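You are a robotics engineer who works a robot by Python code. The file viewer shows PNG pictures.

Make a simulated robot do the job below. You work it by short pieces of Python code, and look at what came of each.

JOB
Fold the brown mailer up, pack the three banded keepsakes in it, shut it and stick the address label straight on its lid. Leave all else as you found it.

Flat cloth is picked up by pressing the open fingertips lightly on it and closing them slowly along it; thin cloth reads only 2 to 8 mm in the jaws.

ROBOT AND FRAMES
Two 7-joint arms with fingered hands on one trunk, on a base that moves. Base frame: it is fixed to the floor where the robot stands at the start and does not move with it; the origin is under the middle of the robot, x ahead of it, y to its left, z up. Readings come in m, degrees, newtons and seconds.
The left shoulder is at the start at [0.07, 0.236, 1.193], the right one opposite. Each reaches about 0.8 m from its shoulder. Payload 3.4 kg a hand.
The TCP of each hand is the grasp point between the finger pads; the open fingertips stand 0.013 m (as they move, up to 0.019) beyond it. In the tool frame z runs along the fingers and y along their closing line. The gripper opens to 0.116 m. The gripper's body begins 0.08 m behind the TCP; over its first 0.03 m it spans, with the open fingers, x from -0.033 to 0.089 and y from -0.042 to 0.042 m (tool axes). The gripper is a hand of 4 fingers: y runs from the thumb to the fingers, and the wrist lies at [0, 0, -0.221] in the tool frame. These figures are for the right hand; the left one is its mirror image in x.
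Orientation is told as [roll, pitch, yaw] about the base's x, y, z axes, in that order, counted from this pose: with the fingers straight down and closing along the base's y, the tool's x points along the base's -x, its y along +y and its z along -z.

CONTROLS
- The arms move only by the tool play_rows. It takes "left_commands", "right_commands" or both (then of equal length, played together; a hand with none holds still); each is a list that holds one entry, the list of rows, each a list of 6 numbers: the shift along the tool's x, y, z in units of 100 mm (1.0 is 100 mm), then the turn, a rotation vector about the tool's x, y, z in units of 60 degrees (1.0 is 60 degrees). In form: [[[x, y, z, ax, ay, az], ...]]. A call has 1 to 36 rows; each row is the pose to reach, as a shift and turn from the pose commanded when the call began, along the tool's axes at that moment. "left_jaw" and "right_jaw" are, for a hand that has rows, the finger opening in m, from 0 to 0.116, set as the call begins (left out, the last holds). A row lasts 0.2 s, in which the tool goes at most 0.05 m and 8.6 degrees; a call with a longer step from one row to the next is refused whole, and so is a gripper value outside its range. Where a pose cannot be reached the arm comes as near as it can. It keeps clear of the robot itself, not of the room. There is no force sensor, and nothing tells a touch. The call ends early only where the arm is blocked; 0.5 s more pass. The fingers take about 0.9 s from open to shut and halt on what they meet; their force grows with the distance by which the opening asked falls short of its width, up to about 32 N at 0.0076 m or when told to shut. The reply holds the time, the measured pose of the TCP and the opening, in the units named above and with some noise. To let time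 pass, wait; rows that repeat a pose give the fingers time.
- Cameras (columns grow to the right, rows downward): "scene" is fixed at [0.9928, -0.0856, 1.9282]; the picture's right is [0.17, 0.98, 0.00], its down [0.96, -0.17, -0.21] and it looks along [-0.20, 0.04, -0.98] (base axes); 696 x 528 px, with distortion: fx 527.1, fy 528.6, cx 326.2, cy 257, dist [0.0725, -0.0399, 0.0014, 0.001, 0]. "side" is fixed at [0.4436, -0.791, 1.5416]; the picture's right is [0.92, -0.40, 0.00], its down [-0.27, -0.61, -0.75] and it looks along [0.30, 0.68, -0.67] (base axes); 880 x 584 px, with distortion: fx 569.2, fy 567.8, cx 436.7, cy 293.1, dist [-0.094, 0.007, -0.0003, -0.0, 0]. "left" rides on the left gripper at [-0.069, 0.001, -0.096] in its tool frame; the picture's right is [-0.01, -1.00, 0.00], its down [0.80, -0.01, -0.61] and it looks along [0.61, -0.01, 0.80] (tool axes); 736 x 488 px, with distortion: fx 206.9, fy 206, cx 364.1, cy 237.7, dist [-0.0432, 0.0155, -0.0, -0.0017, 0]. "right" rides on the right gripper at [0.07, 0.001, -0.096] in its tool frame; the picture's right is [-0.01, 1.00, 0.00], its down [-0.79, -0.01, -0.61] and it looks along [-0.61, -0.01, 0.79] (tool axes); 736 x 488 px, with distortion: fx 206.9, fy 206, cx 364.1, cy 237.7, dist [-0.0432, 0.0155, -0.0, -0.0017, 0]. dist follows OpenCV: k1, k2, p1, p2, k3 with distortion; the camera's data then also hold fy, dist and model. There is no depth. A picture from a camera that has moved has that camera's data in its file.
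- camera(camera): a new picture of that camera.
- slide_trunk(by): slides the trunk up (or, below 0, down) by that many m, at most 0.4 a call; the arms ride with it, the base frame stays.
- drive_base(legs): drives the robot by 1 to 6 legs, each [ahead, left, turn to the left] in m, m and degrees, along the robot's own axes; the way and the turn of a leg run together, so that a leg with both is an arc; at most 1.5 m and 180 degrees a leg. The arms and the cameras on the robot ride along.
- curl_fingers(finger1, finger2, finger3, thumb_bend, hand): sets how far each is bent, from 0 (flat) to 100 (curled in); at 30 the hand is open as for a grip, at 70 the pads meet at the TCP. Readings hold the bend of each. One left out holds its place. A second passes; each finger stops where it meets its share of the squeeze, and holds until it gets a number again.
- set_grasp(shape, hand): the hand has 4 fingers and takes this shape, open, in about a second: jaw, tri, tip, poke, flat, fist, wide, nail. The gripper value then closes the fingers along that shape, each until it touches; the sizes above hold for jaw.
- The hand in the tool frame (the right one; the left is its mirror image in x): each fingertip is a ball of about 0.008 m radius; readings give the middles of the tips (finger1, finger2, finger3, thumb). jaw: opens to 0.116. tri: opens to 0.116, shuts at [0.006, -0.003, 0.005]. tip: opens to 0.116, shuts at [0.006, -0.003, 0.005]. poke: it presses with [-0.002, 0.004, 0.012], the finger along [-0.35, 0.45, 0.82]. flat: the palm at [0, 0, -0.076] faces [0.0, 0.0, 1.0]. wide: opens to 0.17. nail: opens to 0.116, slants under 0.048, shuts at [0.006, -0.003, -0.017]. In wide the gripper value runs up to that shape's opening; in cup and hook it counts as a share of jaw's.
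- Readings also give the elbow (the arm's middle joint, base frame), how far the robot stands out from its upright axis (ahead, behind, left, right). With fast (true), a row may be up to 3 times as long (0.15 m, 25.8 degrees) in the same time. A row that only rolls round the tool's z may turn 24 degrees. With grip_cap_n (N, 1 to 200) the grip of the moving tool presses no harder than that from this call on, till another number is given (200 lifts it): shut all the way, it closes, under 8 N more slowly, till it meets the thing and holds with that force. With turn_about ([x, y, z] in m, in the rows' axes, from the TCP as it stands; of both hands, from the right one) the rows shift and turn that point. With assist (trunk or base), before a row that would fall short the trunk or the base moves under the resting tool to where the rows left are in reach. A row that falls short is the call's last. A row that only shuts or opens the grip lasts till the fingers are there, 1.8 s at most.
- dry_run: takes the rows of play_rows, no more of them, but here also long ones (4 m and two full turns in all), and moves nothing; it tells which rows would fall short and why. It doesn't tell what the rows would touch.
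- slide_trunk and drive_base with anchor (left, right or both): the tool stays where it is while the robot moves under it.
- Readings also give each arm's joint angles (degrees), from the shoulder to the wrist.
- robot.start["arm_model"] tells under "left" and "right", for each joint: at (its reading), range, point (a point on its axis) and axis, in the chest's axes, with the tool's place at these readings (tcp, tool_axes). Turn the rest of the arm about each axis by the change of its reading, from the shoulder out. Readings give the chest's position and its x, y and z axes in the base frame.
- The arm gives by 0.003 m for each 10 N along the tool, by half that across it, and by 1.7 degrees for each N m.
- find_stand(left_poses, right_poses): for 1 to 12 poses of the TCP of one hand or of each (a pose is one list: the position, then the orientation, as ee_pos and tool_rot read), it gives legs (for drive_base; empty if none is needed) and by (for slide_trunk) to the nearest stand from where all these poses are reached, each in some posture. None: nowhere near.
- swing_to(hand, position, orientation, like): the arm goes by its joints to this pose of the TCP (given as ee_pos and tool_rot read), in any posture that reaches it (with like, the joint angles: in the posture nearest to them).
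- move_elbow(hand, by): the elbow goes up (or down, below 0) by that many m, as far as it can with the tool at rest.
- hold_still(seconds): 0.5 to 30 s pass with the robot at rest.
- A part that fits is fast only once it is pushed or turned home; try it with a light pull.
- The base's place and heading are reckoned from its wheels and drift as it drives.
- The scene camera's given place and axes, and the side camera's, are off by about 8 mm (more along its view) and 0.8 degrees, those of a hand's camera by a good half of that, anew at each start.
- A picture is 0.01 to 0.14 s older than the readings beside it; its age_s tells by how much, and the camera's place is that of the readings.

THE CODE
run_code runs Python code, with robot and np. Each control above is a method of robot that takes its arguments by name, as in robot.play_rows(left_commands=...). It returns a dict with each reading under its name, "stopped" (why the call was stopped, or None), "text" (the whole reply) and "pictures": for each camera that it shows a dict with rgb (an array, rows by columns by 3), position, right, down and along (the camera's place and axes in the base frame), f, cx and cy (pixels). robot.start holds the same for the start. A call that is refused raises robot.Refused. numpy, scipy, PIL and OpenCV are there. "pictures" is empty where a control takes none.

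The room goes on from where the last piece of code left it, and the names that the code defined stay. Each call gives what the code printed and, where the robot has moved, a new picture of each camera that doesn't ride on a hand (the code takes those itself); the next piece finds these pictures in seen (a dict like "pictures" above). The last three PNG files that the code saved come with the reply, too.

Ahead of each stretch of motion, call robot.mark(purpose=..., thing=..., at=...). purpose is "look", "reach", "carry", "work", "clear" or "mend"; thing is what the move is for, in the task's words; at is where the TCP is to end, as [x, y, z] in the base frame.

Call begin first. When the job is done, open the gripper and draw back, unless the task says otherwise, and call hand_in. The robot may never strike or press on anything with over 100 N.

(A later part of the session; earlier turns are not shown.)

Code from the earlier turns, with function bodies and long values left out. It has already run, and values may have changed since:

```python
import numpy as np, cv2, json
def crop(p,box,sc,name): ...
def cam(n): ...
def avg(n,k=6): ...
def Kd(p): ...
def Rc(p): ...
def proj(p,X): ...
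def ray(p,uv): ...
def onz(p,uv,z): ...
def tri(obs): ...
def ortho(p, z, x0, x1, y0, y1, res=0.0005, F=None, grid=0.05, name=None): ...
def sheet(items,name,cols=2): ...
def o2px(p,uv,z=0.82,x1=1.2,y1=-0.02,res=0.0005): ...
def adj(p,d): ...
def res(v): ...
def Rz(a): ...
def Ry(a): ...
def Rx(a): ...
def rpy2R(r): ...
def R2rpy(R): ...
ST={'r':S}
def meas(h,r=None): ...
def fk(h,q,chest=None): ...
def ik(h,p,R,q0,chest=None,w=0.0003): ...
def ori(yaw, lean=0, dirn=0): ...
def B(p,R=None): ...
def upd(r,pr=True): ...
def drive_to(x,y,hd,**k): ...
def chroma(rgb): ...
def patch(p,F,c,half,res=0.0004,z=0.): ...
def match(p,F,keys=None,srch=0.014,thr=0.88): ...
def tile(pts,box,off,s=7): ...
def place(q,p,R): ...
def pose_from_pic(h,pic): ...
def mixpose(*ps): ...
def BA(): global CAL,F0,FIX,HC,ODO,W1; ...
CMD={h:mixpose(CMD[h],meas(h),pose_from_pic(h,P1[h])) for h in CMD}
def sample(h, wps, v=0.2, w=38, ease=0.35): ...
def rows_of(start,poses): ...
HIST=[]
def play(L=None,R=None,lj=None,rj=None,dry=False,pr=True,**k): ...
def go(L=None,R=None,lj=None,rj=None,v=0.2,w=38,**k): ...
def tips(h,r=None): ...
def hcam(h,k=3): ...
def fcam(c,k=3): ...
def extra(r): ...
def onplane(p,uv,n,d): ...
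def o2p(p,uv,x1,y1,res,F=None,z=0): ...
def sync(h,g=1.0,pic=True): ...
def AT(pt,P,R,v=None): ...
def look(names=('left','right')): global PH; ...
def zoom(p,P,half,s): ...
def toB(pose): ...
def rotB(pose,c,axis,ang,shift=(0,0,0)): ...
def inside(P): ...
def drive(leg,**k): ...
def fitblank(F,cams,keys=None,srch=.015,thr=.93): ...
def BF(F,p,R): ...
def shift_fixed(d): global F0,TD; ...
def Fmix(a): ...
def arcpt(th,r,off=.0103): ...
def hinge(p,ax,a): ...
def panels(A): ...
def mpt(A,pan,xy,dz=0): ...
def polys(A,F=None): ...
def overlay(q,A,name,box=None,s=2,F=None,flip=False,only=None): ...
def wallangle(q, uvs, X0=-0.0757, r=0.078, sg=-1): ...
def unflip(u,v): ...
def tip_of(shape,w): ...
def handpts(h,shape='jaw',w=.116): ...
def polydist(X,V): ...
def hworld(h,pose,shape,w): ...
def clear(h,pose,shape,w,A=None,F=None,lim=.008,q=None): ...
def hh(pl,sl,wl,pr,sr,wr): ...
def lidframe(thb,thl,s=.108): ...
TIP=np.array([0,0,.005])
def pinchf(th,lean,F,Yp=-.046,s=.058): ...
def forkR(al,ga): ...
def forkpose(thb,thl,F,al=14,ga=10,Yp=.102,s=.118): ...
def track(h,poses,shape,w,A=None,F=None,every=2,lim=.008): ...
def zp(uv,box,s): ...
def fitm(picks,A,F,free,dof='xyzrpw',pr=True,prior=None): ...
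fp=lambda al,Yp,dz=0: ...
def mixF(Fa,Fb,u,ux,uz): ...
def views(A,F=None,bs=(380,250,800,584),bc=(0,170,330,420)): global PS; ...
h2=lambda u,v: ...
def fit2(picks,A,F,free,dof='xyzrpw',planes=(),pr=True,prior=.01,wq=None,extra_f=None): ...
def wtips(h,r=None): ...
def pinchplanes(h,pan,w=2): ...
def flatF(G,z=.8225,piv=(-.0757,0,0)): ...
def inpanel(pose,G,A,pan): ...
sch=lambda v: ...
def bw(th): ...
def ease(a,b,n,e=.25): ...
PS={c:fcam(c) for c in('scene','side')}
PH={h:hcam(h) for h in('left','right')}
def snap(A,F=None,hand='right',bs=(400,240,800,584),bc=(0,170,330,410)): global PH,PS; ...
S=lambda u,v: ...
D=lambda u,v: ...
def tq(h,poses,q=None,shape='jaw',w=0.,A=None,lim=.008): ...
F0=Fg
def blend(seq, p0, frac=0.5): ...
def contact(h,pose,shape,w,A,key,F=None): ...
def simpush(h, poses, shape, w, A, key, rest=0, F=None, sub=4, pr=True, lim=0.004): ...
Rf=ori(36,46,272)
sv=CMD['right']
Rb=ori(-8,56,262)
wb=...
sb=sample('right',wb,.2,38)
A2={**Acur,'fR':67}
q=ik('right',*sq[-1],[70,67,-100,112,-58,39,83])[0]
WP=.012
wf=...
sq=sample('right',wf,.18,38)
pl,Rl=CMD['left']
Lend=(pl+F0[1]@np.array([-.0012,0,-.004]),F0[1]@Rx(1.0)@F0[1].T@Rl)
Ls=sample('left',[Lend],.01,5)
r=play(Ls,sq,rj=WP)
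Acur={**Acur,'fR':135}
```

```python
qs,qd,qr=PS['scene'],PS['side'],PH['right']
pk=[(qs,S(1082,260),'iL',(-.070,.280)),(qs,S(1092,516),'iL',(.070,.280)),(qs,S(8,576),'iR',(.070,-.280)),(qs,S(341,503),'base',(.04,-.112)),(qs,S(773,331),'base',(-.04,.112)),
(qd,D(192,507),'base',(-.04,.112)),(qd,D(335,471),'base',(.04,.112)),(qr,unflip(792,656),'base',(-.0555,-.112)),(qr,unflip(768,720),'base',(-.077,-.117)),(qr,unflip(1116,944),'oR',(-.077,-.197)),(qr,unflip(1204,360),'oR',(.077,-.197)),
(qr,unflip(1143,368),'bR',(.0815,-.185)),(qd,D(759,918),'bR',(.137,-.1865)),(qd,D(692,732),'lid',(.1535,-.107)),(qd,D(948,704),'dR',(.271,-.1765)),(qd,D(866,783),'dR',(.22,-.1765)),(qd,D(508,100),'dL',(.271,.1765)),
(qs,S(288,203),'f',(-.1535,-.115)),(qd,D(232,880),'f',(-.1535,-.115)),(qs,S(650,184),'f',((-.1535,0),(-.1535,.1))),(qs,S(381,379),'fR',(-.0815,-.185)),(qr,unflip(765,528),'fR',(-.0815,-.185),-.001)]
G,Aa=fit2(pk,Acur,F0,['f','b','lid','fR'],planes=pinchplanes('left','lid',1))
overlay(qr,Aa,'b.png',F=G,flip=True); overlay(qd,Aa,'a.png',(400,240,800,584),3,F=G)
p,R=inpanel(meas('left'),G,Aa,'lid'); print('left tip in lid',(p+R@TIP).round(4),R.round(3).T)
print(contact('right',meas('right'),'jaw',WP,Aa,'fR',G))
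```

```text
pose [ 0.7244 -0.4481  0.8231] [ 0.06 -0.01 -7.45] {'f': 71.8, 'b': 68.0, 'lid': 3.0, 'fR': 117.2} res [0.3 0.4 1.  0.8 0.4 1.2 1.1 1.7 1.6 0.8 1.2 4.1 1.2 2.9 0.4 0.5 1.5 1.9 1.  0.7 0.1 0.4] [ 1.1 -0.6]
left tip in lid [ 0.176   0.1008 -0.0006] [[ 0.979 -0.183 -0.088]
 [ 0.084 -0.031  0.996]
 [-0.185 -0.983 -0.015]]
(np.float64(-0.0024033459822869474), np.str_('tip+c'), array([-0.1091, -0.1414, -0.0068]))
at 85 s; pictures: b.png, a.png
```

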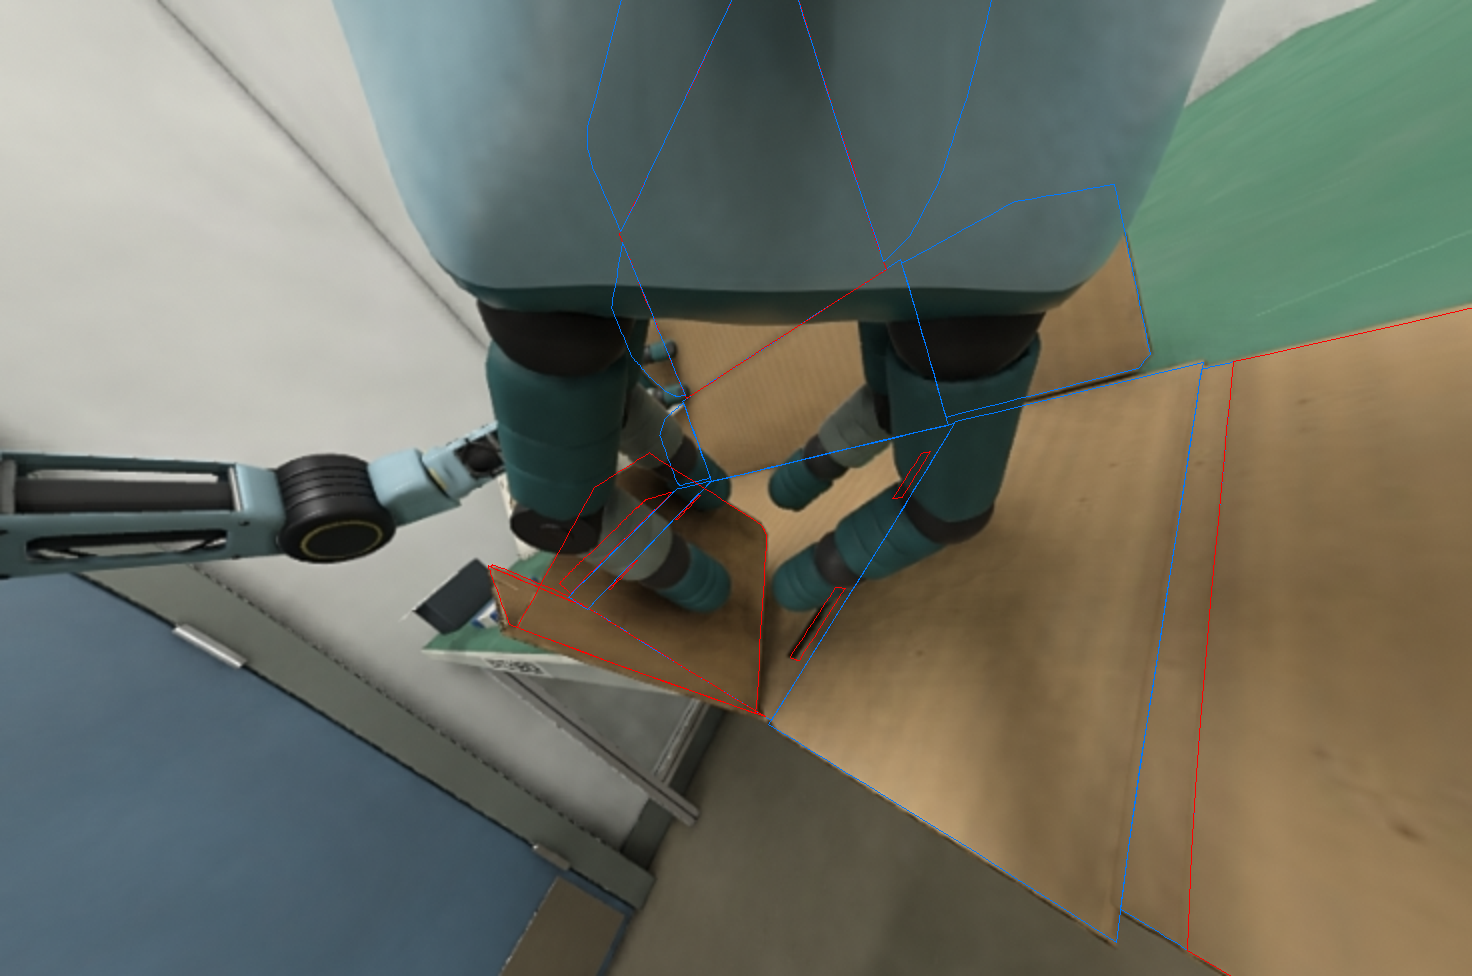

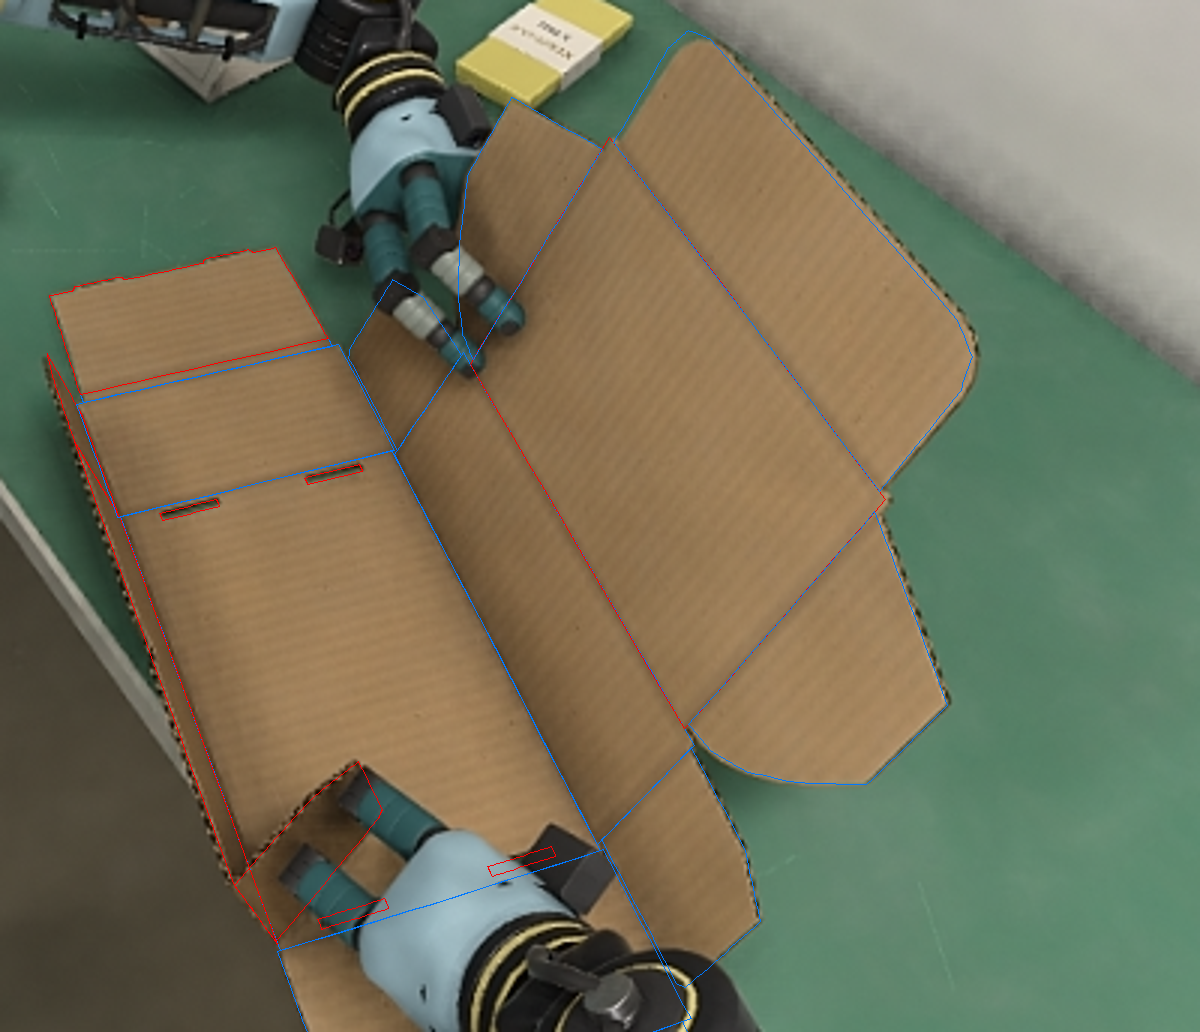

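```python
print(ST['r']['left_fingertips'],ST['r']['right_fingertips'])
F0=flatF(G,piv=(0,0,0)); Acur={**Aa}; print(toB(CMD['right'])[0]+toB(CMD['right'])[1]@TIP)
p0=toB(CMD['right']); Rf2=p0[1]; t0=p0[0]+Rf2@TIP
s1=sample('right',[AT(TIP,t0+[-.001,.0135,0],Rf2)],.04,38)
simpush('right',s1,'jaw',WP,{**Acur,'fR':117},'fR',rest=58)
sv=CMD['right']; CMD['right']=s1[-1]
Rb=ori(-10,56,262)
wb=[AT(TIP,[-.036,-.152,.044],ori(30,48,271)),AT(TIP,[.03,-.208,.048],ori(10,55,264)),AT(TIP,[.116,-.214,.044],Rb),AT(TIP,[.136,-.181,.040],Rb,.12),AT(TIP,[.082,-.171,.040],Rb,.11),AT(TIP,[.046,-.138,.041],Rb,.1),AT(TIP,[.034,-.092,.041],Rb,.07)]
sb=sample('right',wb,.2,38)
A2={**Acur,'fR':67}
o=simpush('right',sb[2:],'jaw',WP,A2,'bR',lim=.008)
tq('right',sb[::3])
CMD['right']=sv
```

```text
[[-0.0189, 0.0048, 0.0045], [0.0197, 0.0067, 0.0027], [0.0191, -0.0058, 0.0038], [-0.0189, -0.0073, 0.004]] [[0.0188, 0.0138, 0.0043], [-0.0189, 0.0138, 0.0058], [-0.0192, -0.0139, 0.0047], [0.0185, -0.0145, 0.0049]]
[-0.0358 -0.1064  0.041 ]
0 [-0.036 -0.108  0.044] fR 127 tip+c 0 [-0.11  -0.143 -0.01 ] []
1 [-0.036 -0.103  0.044] fR 135 tip+c 0 [-0.11  -0.145 -0.01 ] []
2 [-0.036 -0.098  0.044] fR 142 tip+c 0 [-0.11  -0.148 -0.01 ] []
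3 [-0.037 -0.096  0.044] fR 144 tip+c 1 [-0.111 -0.148 -0.01 ] []
0 [-0.029 -0.171  0.048] bR 0 mid-n 75 [ 0.093 -0.21   0.085] ['fR:tip+n 5']
1 [-0.003 -0.196  0.05 ] bR 0 tip-n 60 [ 0.094 -0.197  0.068] []
2 [ 0.028 -0.212  0.051] bR 0 tip-n 39 [ 0.104 -0.214  0.04 ] []
3 [ 0.06  -0.217  0.05 ] bR 0 tip+n 19 [ 0.133 -0.205  0.021] []
4 [ 0.096 -0.219  0.048] bR 0 tip+c 18 [ 0.129 -0.205  0.019] []
5 [ 0.122 -0.214  0.046] bR 0 tip+c 5 [ 0.138 -0.199 -0.007] []
6 [ 0.133 -0.194  0.043] bR 0 mid+c 7 [ 0.147 -0.183 -0.015] []
7 [ 0.124 -0.18   0.043] bR 6 mid+c 1 [ 0.15  -0.171 -0.01 ] []
8 [ 0.103 -0.179  0.043] bR 27 mid+c 0 [ 0.149 -0.175 -0.01 ] []
9 [ 0.082 -0.175  0.043] bR 45 mid+c 0 [ 0.141 -0.181 -0.012] []
10 [ 0.065 -0.166  0.043] bR 61 tip+c 0 [ 0.114 -0.171 -0.01 ] []
11 [ 0.051 -0.152  0.044] bR 78 tip+c 1 [ 0.109 -0.176 -0.01 ] []
12 [ 0.044 -0.137  0.044] bR 92 tip+c 0 [ 0.107 -0.18  -0.009] []
13 [ 0.039 -0.124  0.044] bR 106 tip+n 0 [ 0.118 -0.147 -0.01 ] []
14 [ 0.036 -0.111  0.044] bR 123 tip+n 0 [ 0.117 -0.153 -0.009] []
15 [ 0.034 -0.1    0.044] bR 134 tip+n 1 [ 0.116 -0.16  -0.01 ] []
16 [ 0.033 -0.096  0.044] bR 137 tip+n 1 [ 0.116 -0.162 -0.01 ] []
   [ 60.  65. -88. 110. -64.  46.  75.] 0.0 0.0 []
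   [ 56.  72. -83.  97. -45.  53.  66.] 0.0 0.0 []
   [ 61.  55. -82.  67. -38.  63.  79.] 0.0 0.0 []
   [ 62.  47. -83.  61. -38.  61.  85.] 0.0 0.0 []
   [ 59.  59. -85.  83. -40.  51.  89.] 0.0 0.0 []
   [ 60.  60. -88.  93. -43.  42.  95.] 0.0 0.0 []
   [ 61.  58. -89.  96. -46.  38.  99.] 0.0 0.0 []
at 85 s; pictures: none, as the robot has not moved
```

```python
sv=CMD['right']; CMD['right']=s1[-1]
wb[2]=AT(TIP,[.120,-.217,.044],Rb); wb[-1]=AT(TIP,[.035,-.090,.041],Rb,.07)
sb=sample('right',wb,.2,38); CMD['right']=sv
robot.mark(purpose='work',thing='brown mailer: right ears',at=[float(x) for x in sb[-1][0]])
r=play(None,s1+sb); Acur={**Acur,'fR':67,'bR':132}; snap(Acur)
```

```text
left B [0.1117 0.1077 0.0949] err mm [-2.6  1.3  4.5] rot [ 0.1  0.3 -0.7] open 0.0 q [ 45.  33. -50.  58. -45.  76.  16.]
right B [ 0.0357 -0.0948  0.0425] err mm [ 1.3 -0.7 -1.3] rot [0.2 0.1 0.1] open 0.0118 q [ 61.  59. -90.  98. -46.  38.  99.]
t 90.0 stopped None
at 90 s; pictures: scene, side, b.png, a.png, c.png
```

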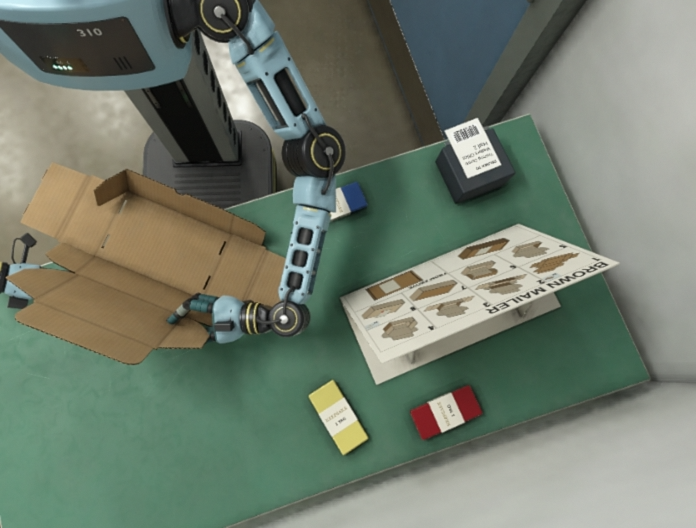

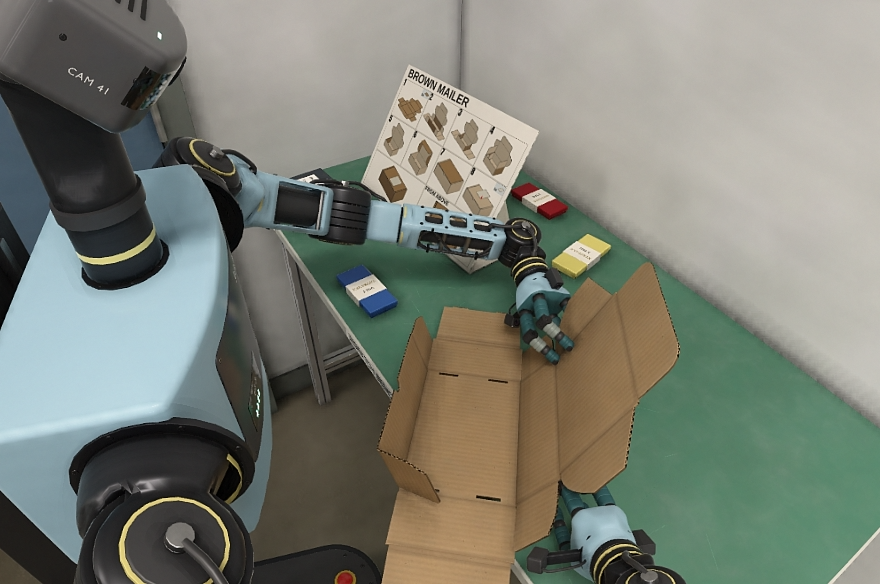

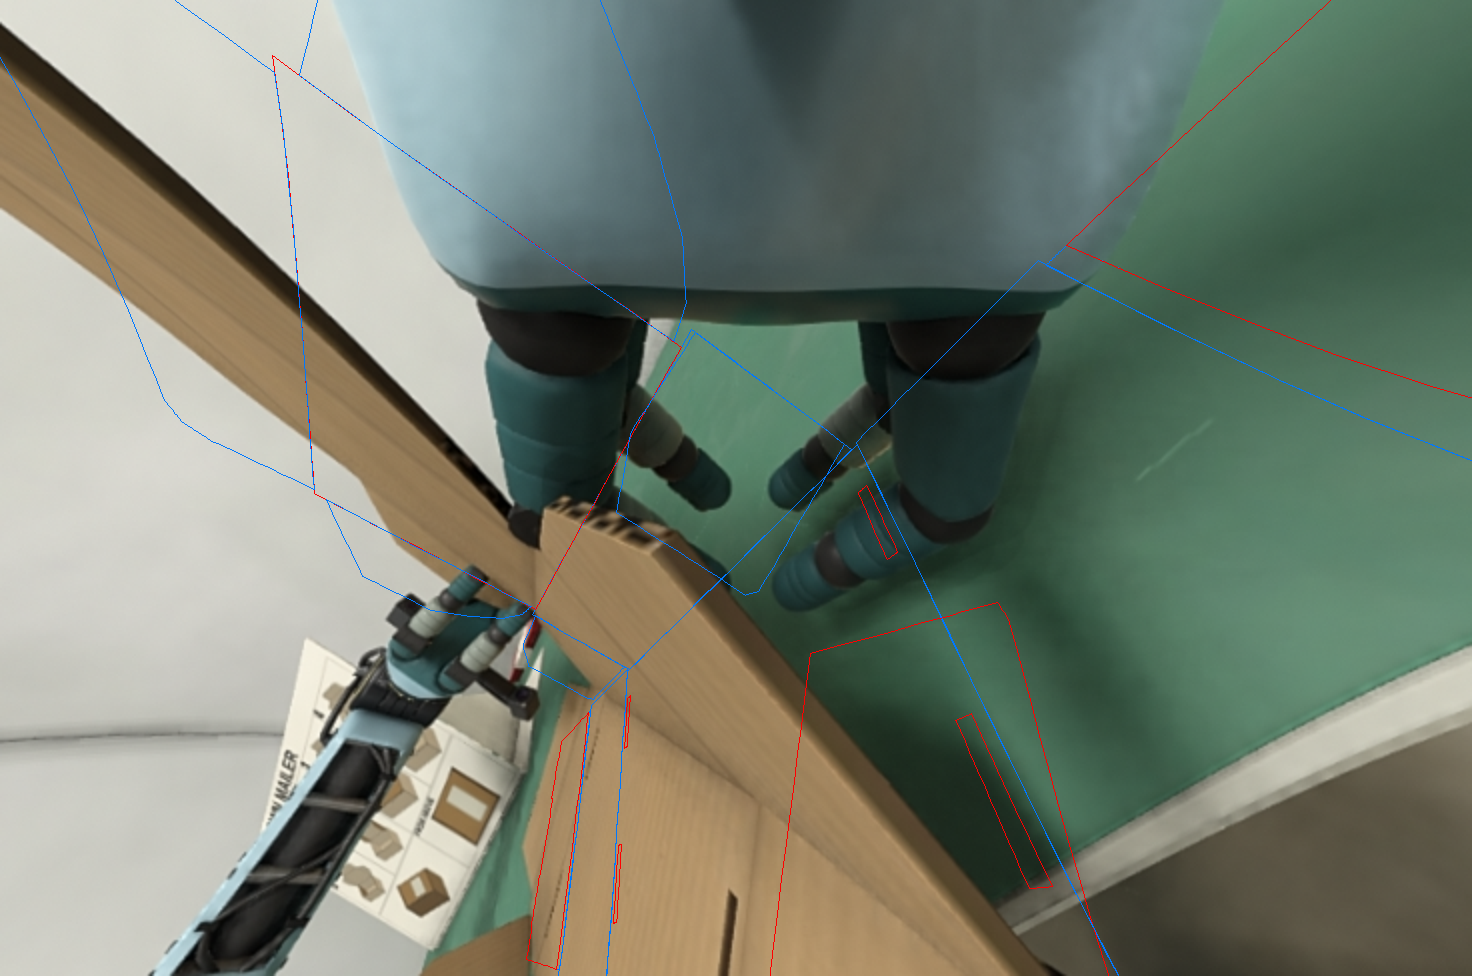

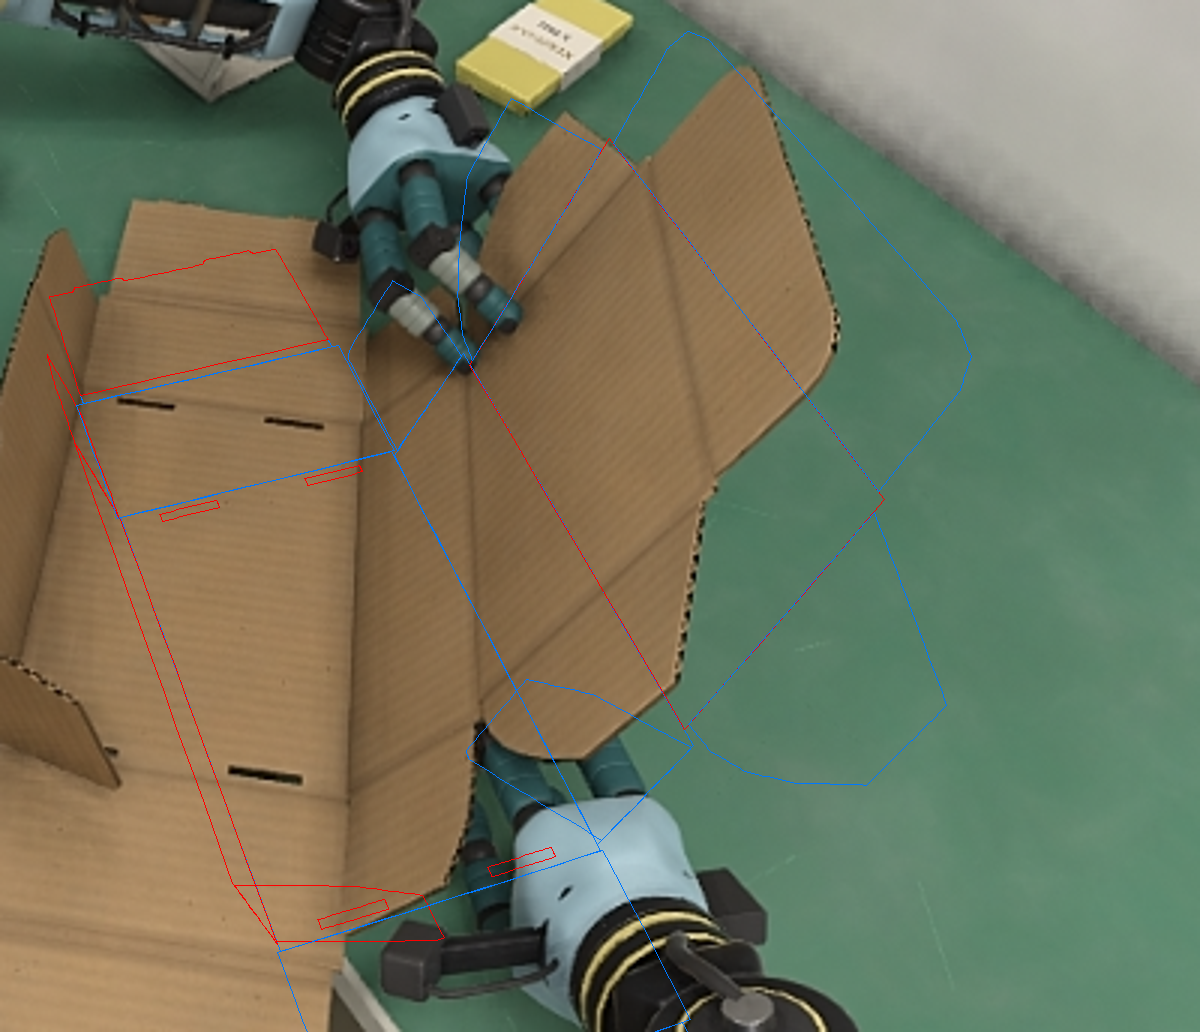

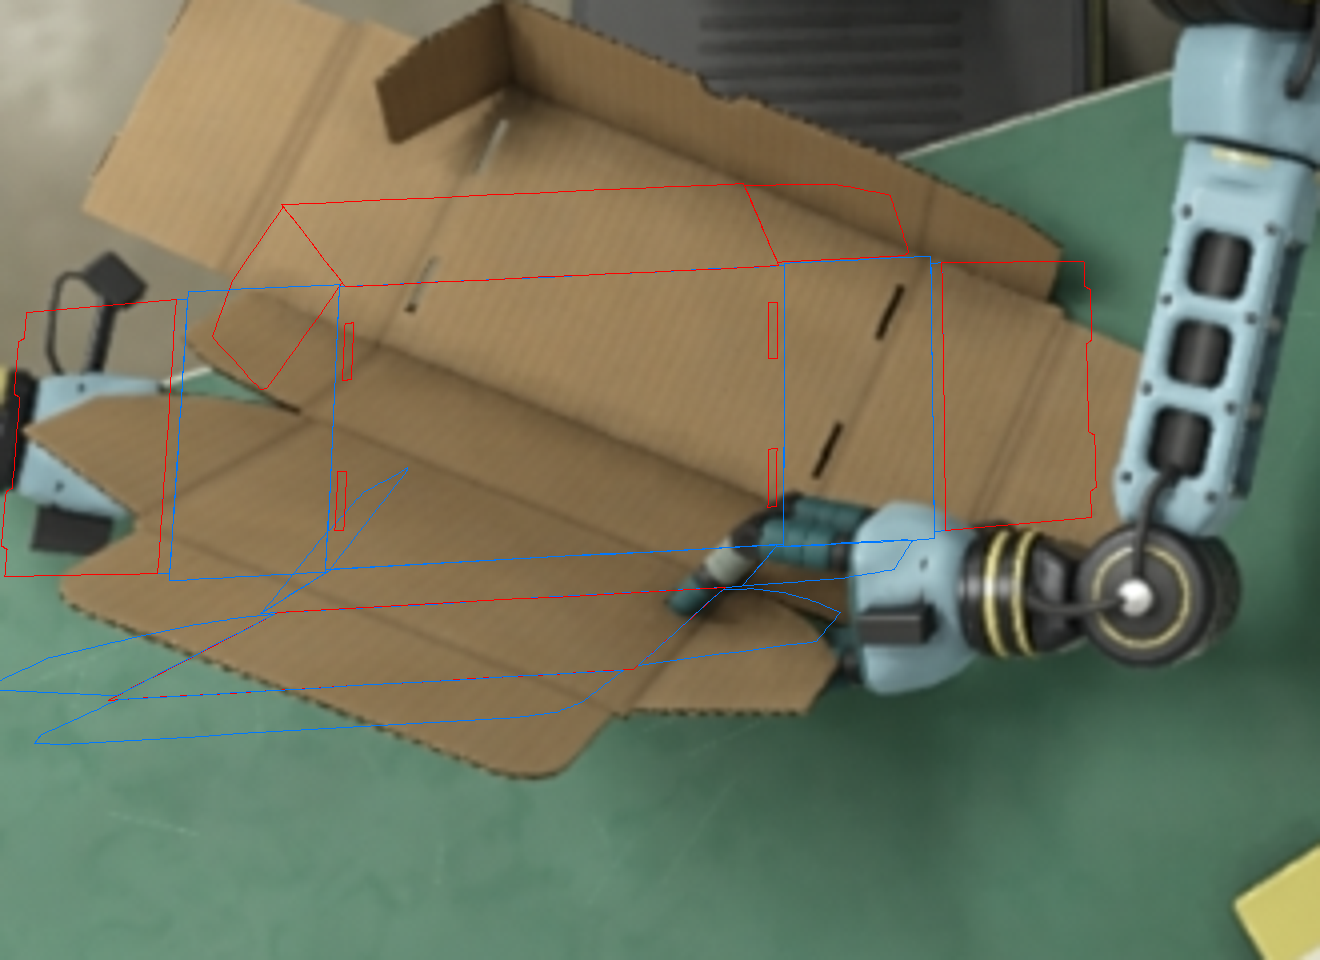

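```python
qs,qd,qr,ql=PS['scene'],PS['side'],PH['right'],PH['left']
pk=[(qs,S(890,312),'base',(-.04,.112)),(qs,S(827,451),'base',(.04,.112)),(qs,S(490,148),'base',(-.04,-.112)),(qs,S(422,285),'base',(.04,-.112)),(qs,S(83,210),'iR',(.070,-.280)),
(qd,D(146,404),'base',(-.04,.112)),(qd,D(294,423),'base',(.04,.112)),(qd,D(266,775),'base',(.04,-.112)),(qd,D(133,201),'iL',(-.070,.280)),(qd,D(342,968),'oR',(.077,-.197)),
(qd,D(447,885),'bR',(.137,-.1865)),(qd,D(480,722),'lid',(.1535,-.107)),(qd,D(678,683),'dR',(.271,-.1765)),(qd,D(585,758),'dR',(.22,-.1765)),(qd,D(567,113),'dL',(.271,.1765)),(qs,S(23,431),'dR',(.271,-.1765)),(qs,S(806,712),'dL',(.271,.1765)),(qs,S(184,341),'bR',(.137,-.1865)),
(qs,S(850,138),'f',((-.1535,0),(-.1535,.1))),(qs,S(1062,249),'fL',(-.137,.1865)),(qs,S(392,142),'fR',(-.0815,-.185)),(qd,D(120,785),'fR',(-.0815,-.185)),(qs,S(376,83),'fR',(-.137,-.1865)),(qd,D(79,703),'fR',(-.137,-.1865))]
Fi=(B([-.06,.045,0]),Rz(-33))
G,Aa=fit2(pk,{**Acur,'bR':0},Fi,['f','b','lid','fR','bR'],planes=pinchplanes('left','lid',.5))
overlay(ql,Aa,'b.png',F=G,flip=True); overlay(qd,Aa,'a.png',(350,240,750,584),3,F=G); overlay(qr,Aa,'c.png',F=G,flip=True)
p,R=inpanel(meas('left'),G,Aa,'lid'); print('left tip in lid',(p+R@TIP).round(4),R.round(3).T,ST['r']['left_fingertips'])
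print('inside',inside(np.array([G[0]+G[1]@p for p in ([0,0,0],[.0757,-.118,0],[-.0757,-.118,0],[-.0757,.118,0])])).round(3))
```

```text
pose [ 0.6793 -0.3815  0.848 ] [ -6.98   2.43 -32.11] {'f': 68.0, 'b': 54.6, 'lid': 15.1, 'fR': 62.3, 'bR': 3.1} res [0.3 0.8 0.3 0.8 1.3 1.2 0.8 0.3 3.2 1.  0.1 6.7 3.  0.7 4.8 1.  4.9 0.7 0.5 0.7 0.4 0.3 0.8 0.5] [ 0.8 -0.3]
left tip in lid [0.1779 0.0977 0.0003] [[ 0.99  -0.116 -0.074]
 [ 0.015 -0.443  0.896]
 [-0.137 -0.889 -0.437]] [[-0.0189, 0.0041, 0.0021], [0.0192, 0.0046, 0.0025], [0.018, -0.0071, 0.0064], [-0.0191, -0.0084, 0.0053]]
inside [ 0.047  0.031 -0.086  0.064]
at 90 s; pictures: b.png, a.png, c.png
```

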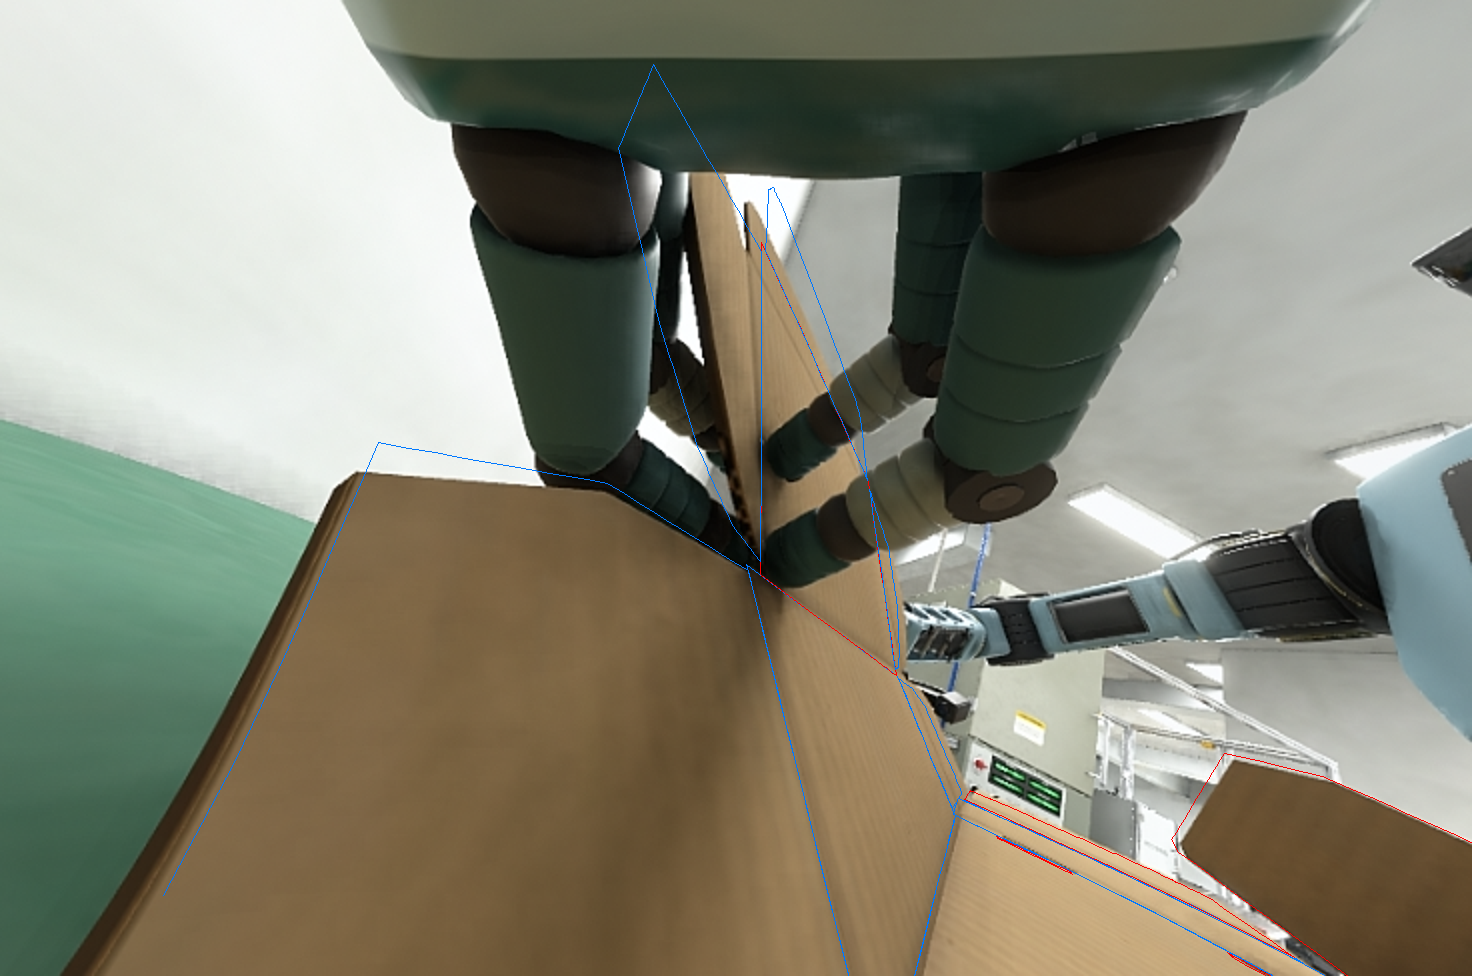

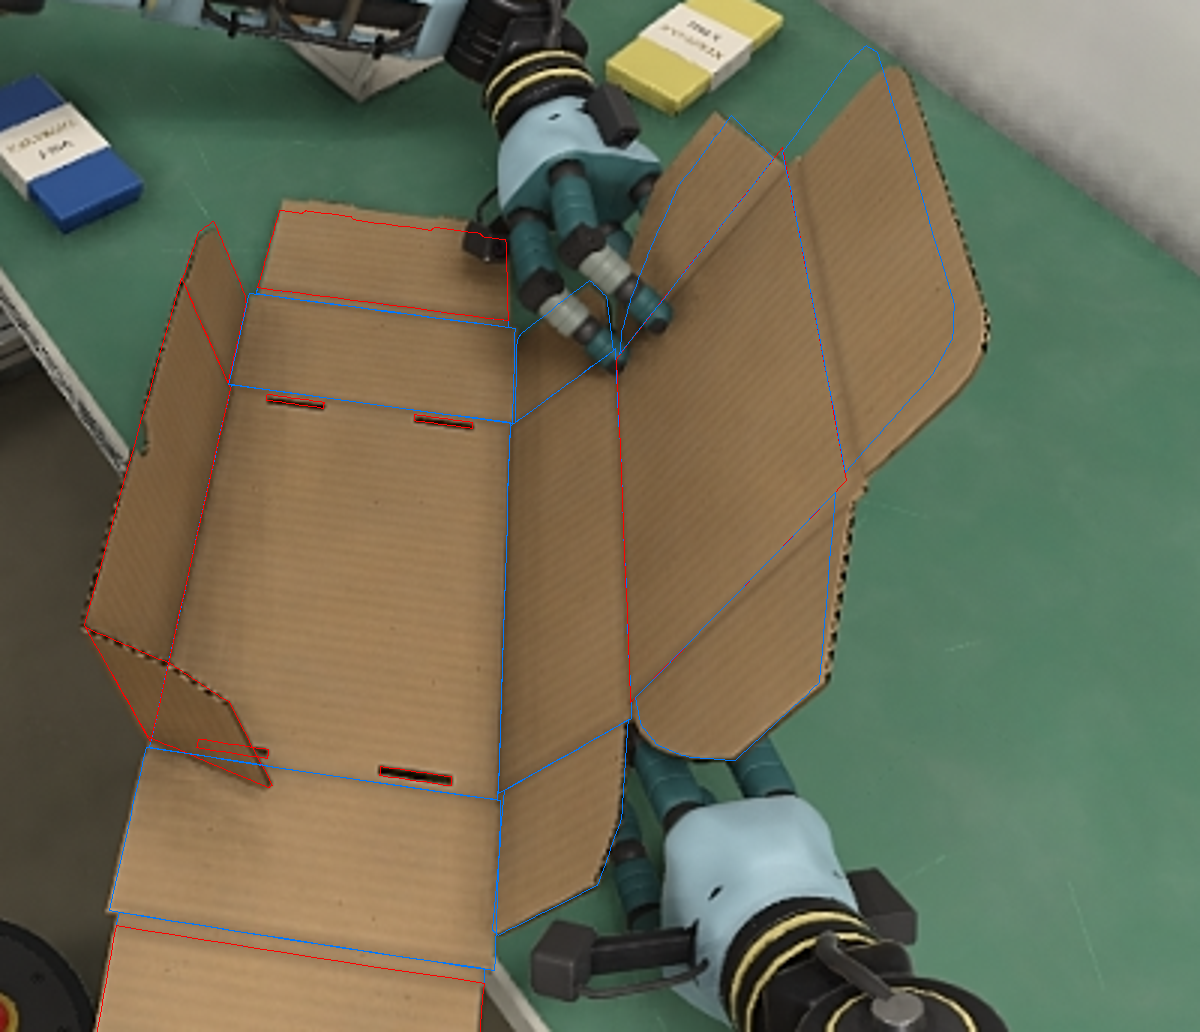

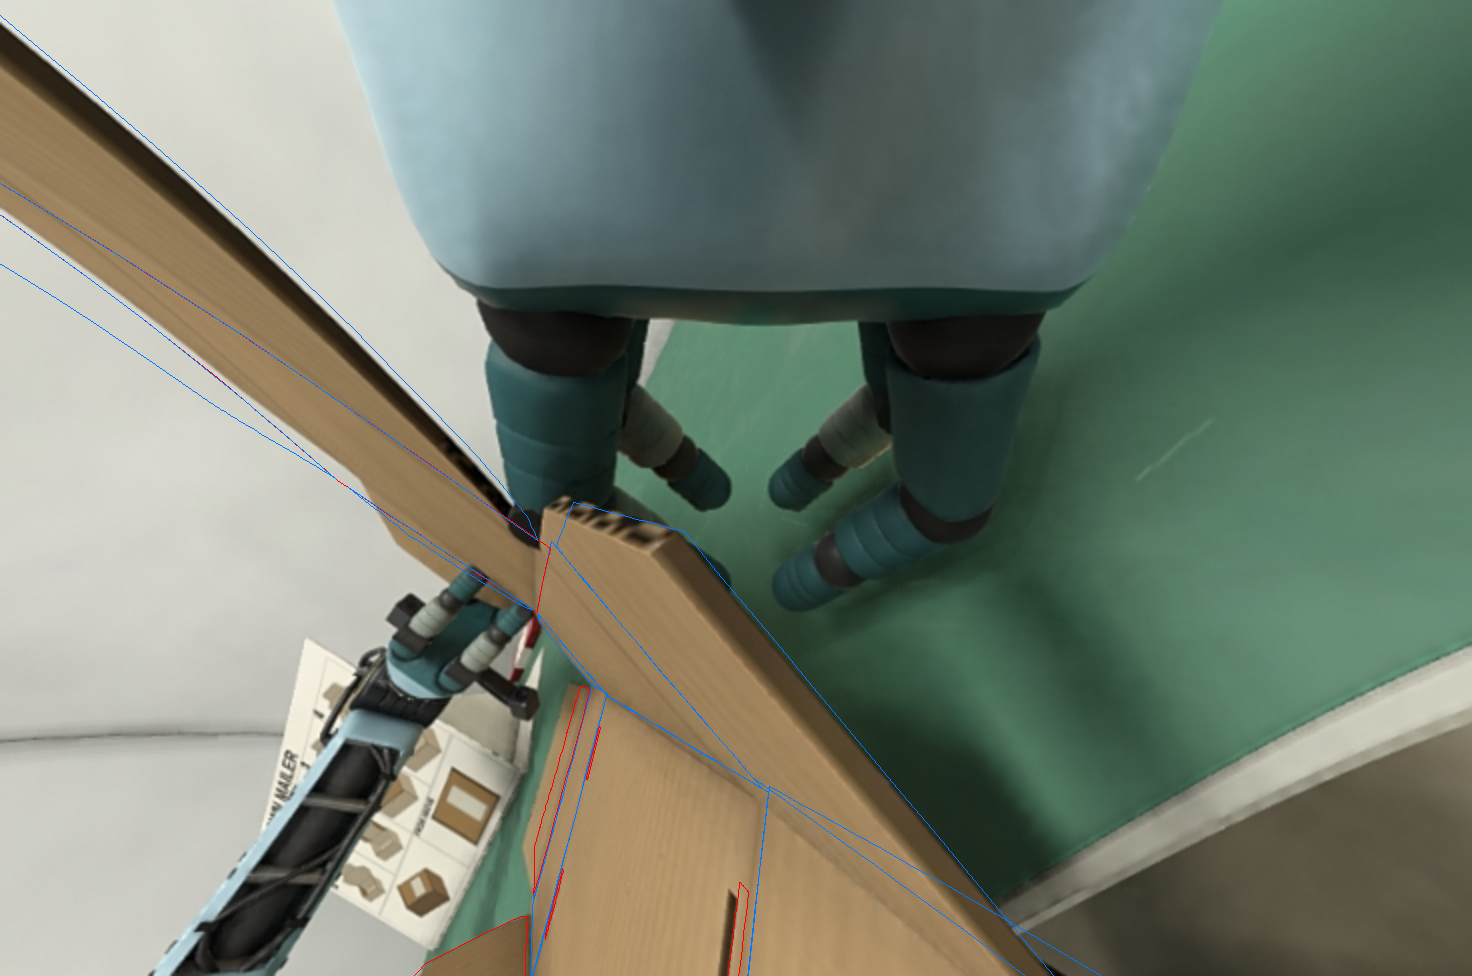

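```python
for r_,c_ in HIST:
    if r_['right_shape']=='nail' and r_['right_opening']>.04: print(r_['right_opening'],np.round(np.abs(np.array(r_['right_fingertips']))[:,1].mean(),4),np.round(np.array(r_['right_fingertips'])[:,2].mean(),4))
sq=sample('right',[AT(TIP,[.085,-.145,.041],Rb),AT(TIP,[.143,-.184,.041],Rb)],.075,38)
robot.mark(purpose='mend',thing='brown mailer',at=[float(x) for x in sq[-1][0]])
r=play(None,sq); Acur={**Acur,'fR':62,'bR':2}; snap(Acur,hand='left',bs=(370,240,770,584))
```

```text
0.1158 0.0657 0.0049
0.0434 0.027 -0.0152
0.0436 0.0271 -0.015
0.0439 0.0274 -0.0148
0.1008 0.0578 0.005
0.0441 0.027 -0.0146
0.0442 0.027 -0.0143
left B [0.1126 0.1039 0.0929] err mm [-1.7 -2.5  2.5] rot [ 0.6 -0.2 -0.3] open 0.0002 q [ 44.  34. -50.  59. -45.  74.  16.]
right B [ 0.1428 -0.1863  0.042 ] err mm [ 0.4  1.8 -1.8] rot [-0.2 -0.   0.2] open 0.0118 q [ 64.  44. -83.  56. -38.  64.  84.]
t 93.0 stopped None
at 93 s; pictures: scene, side, b.png, a.png, c.png
```

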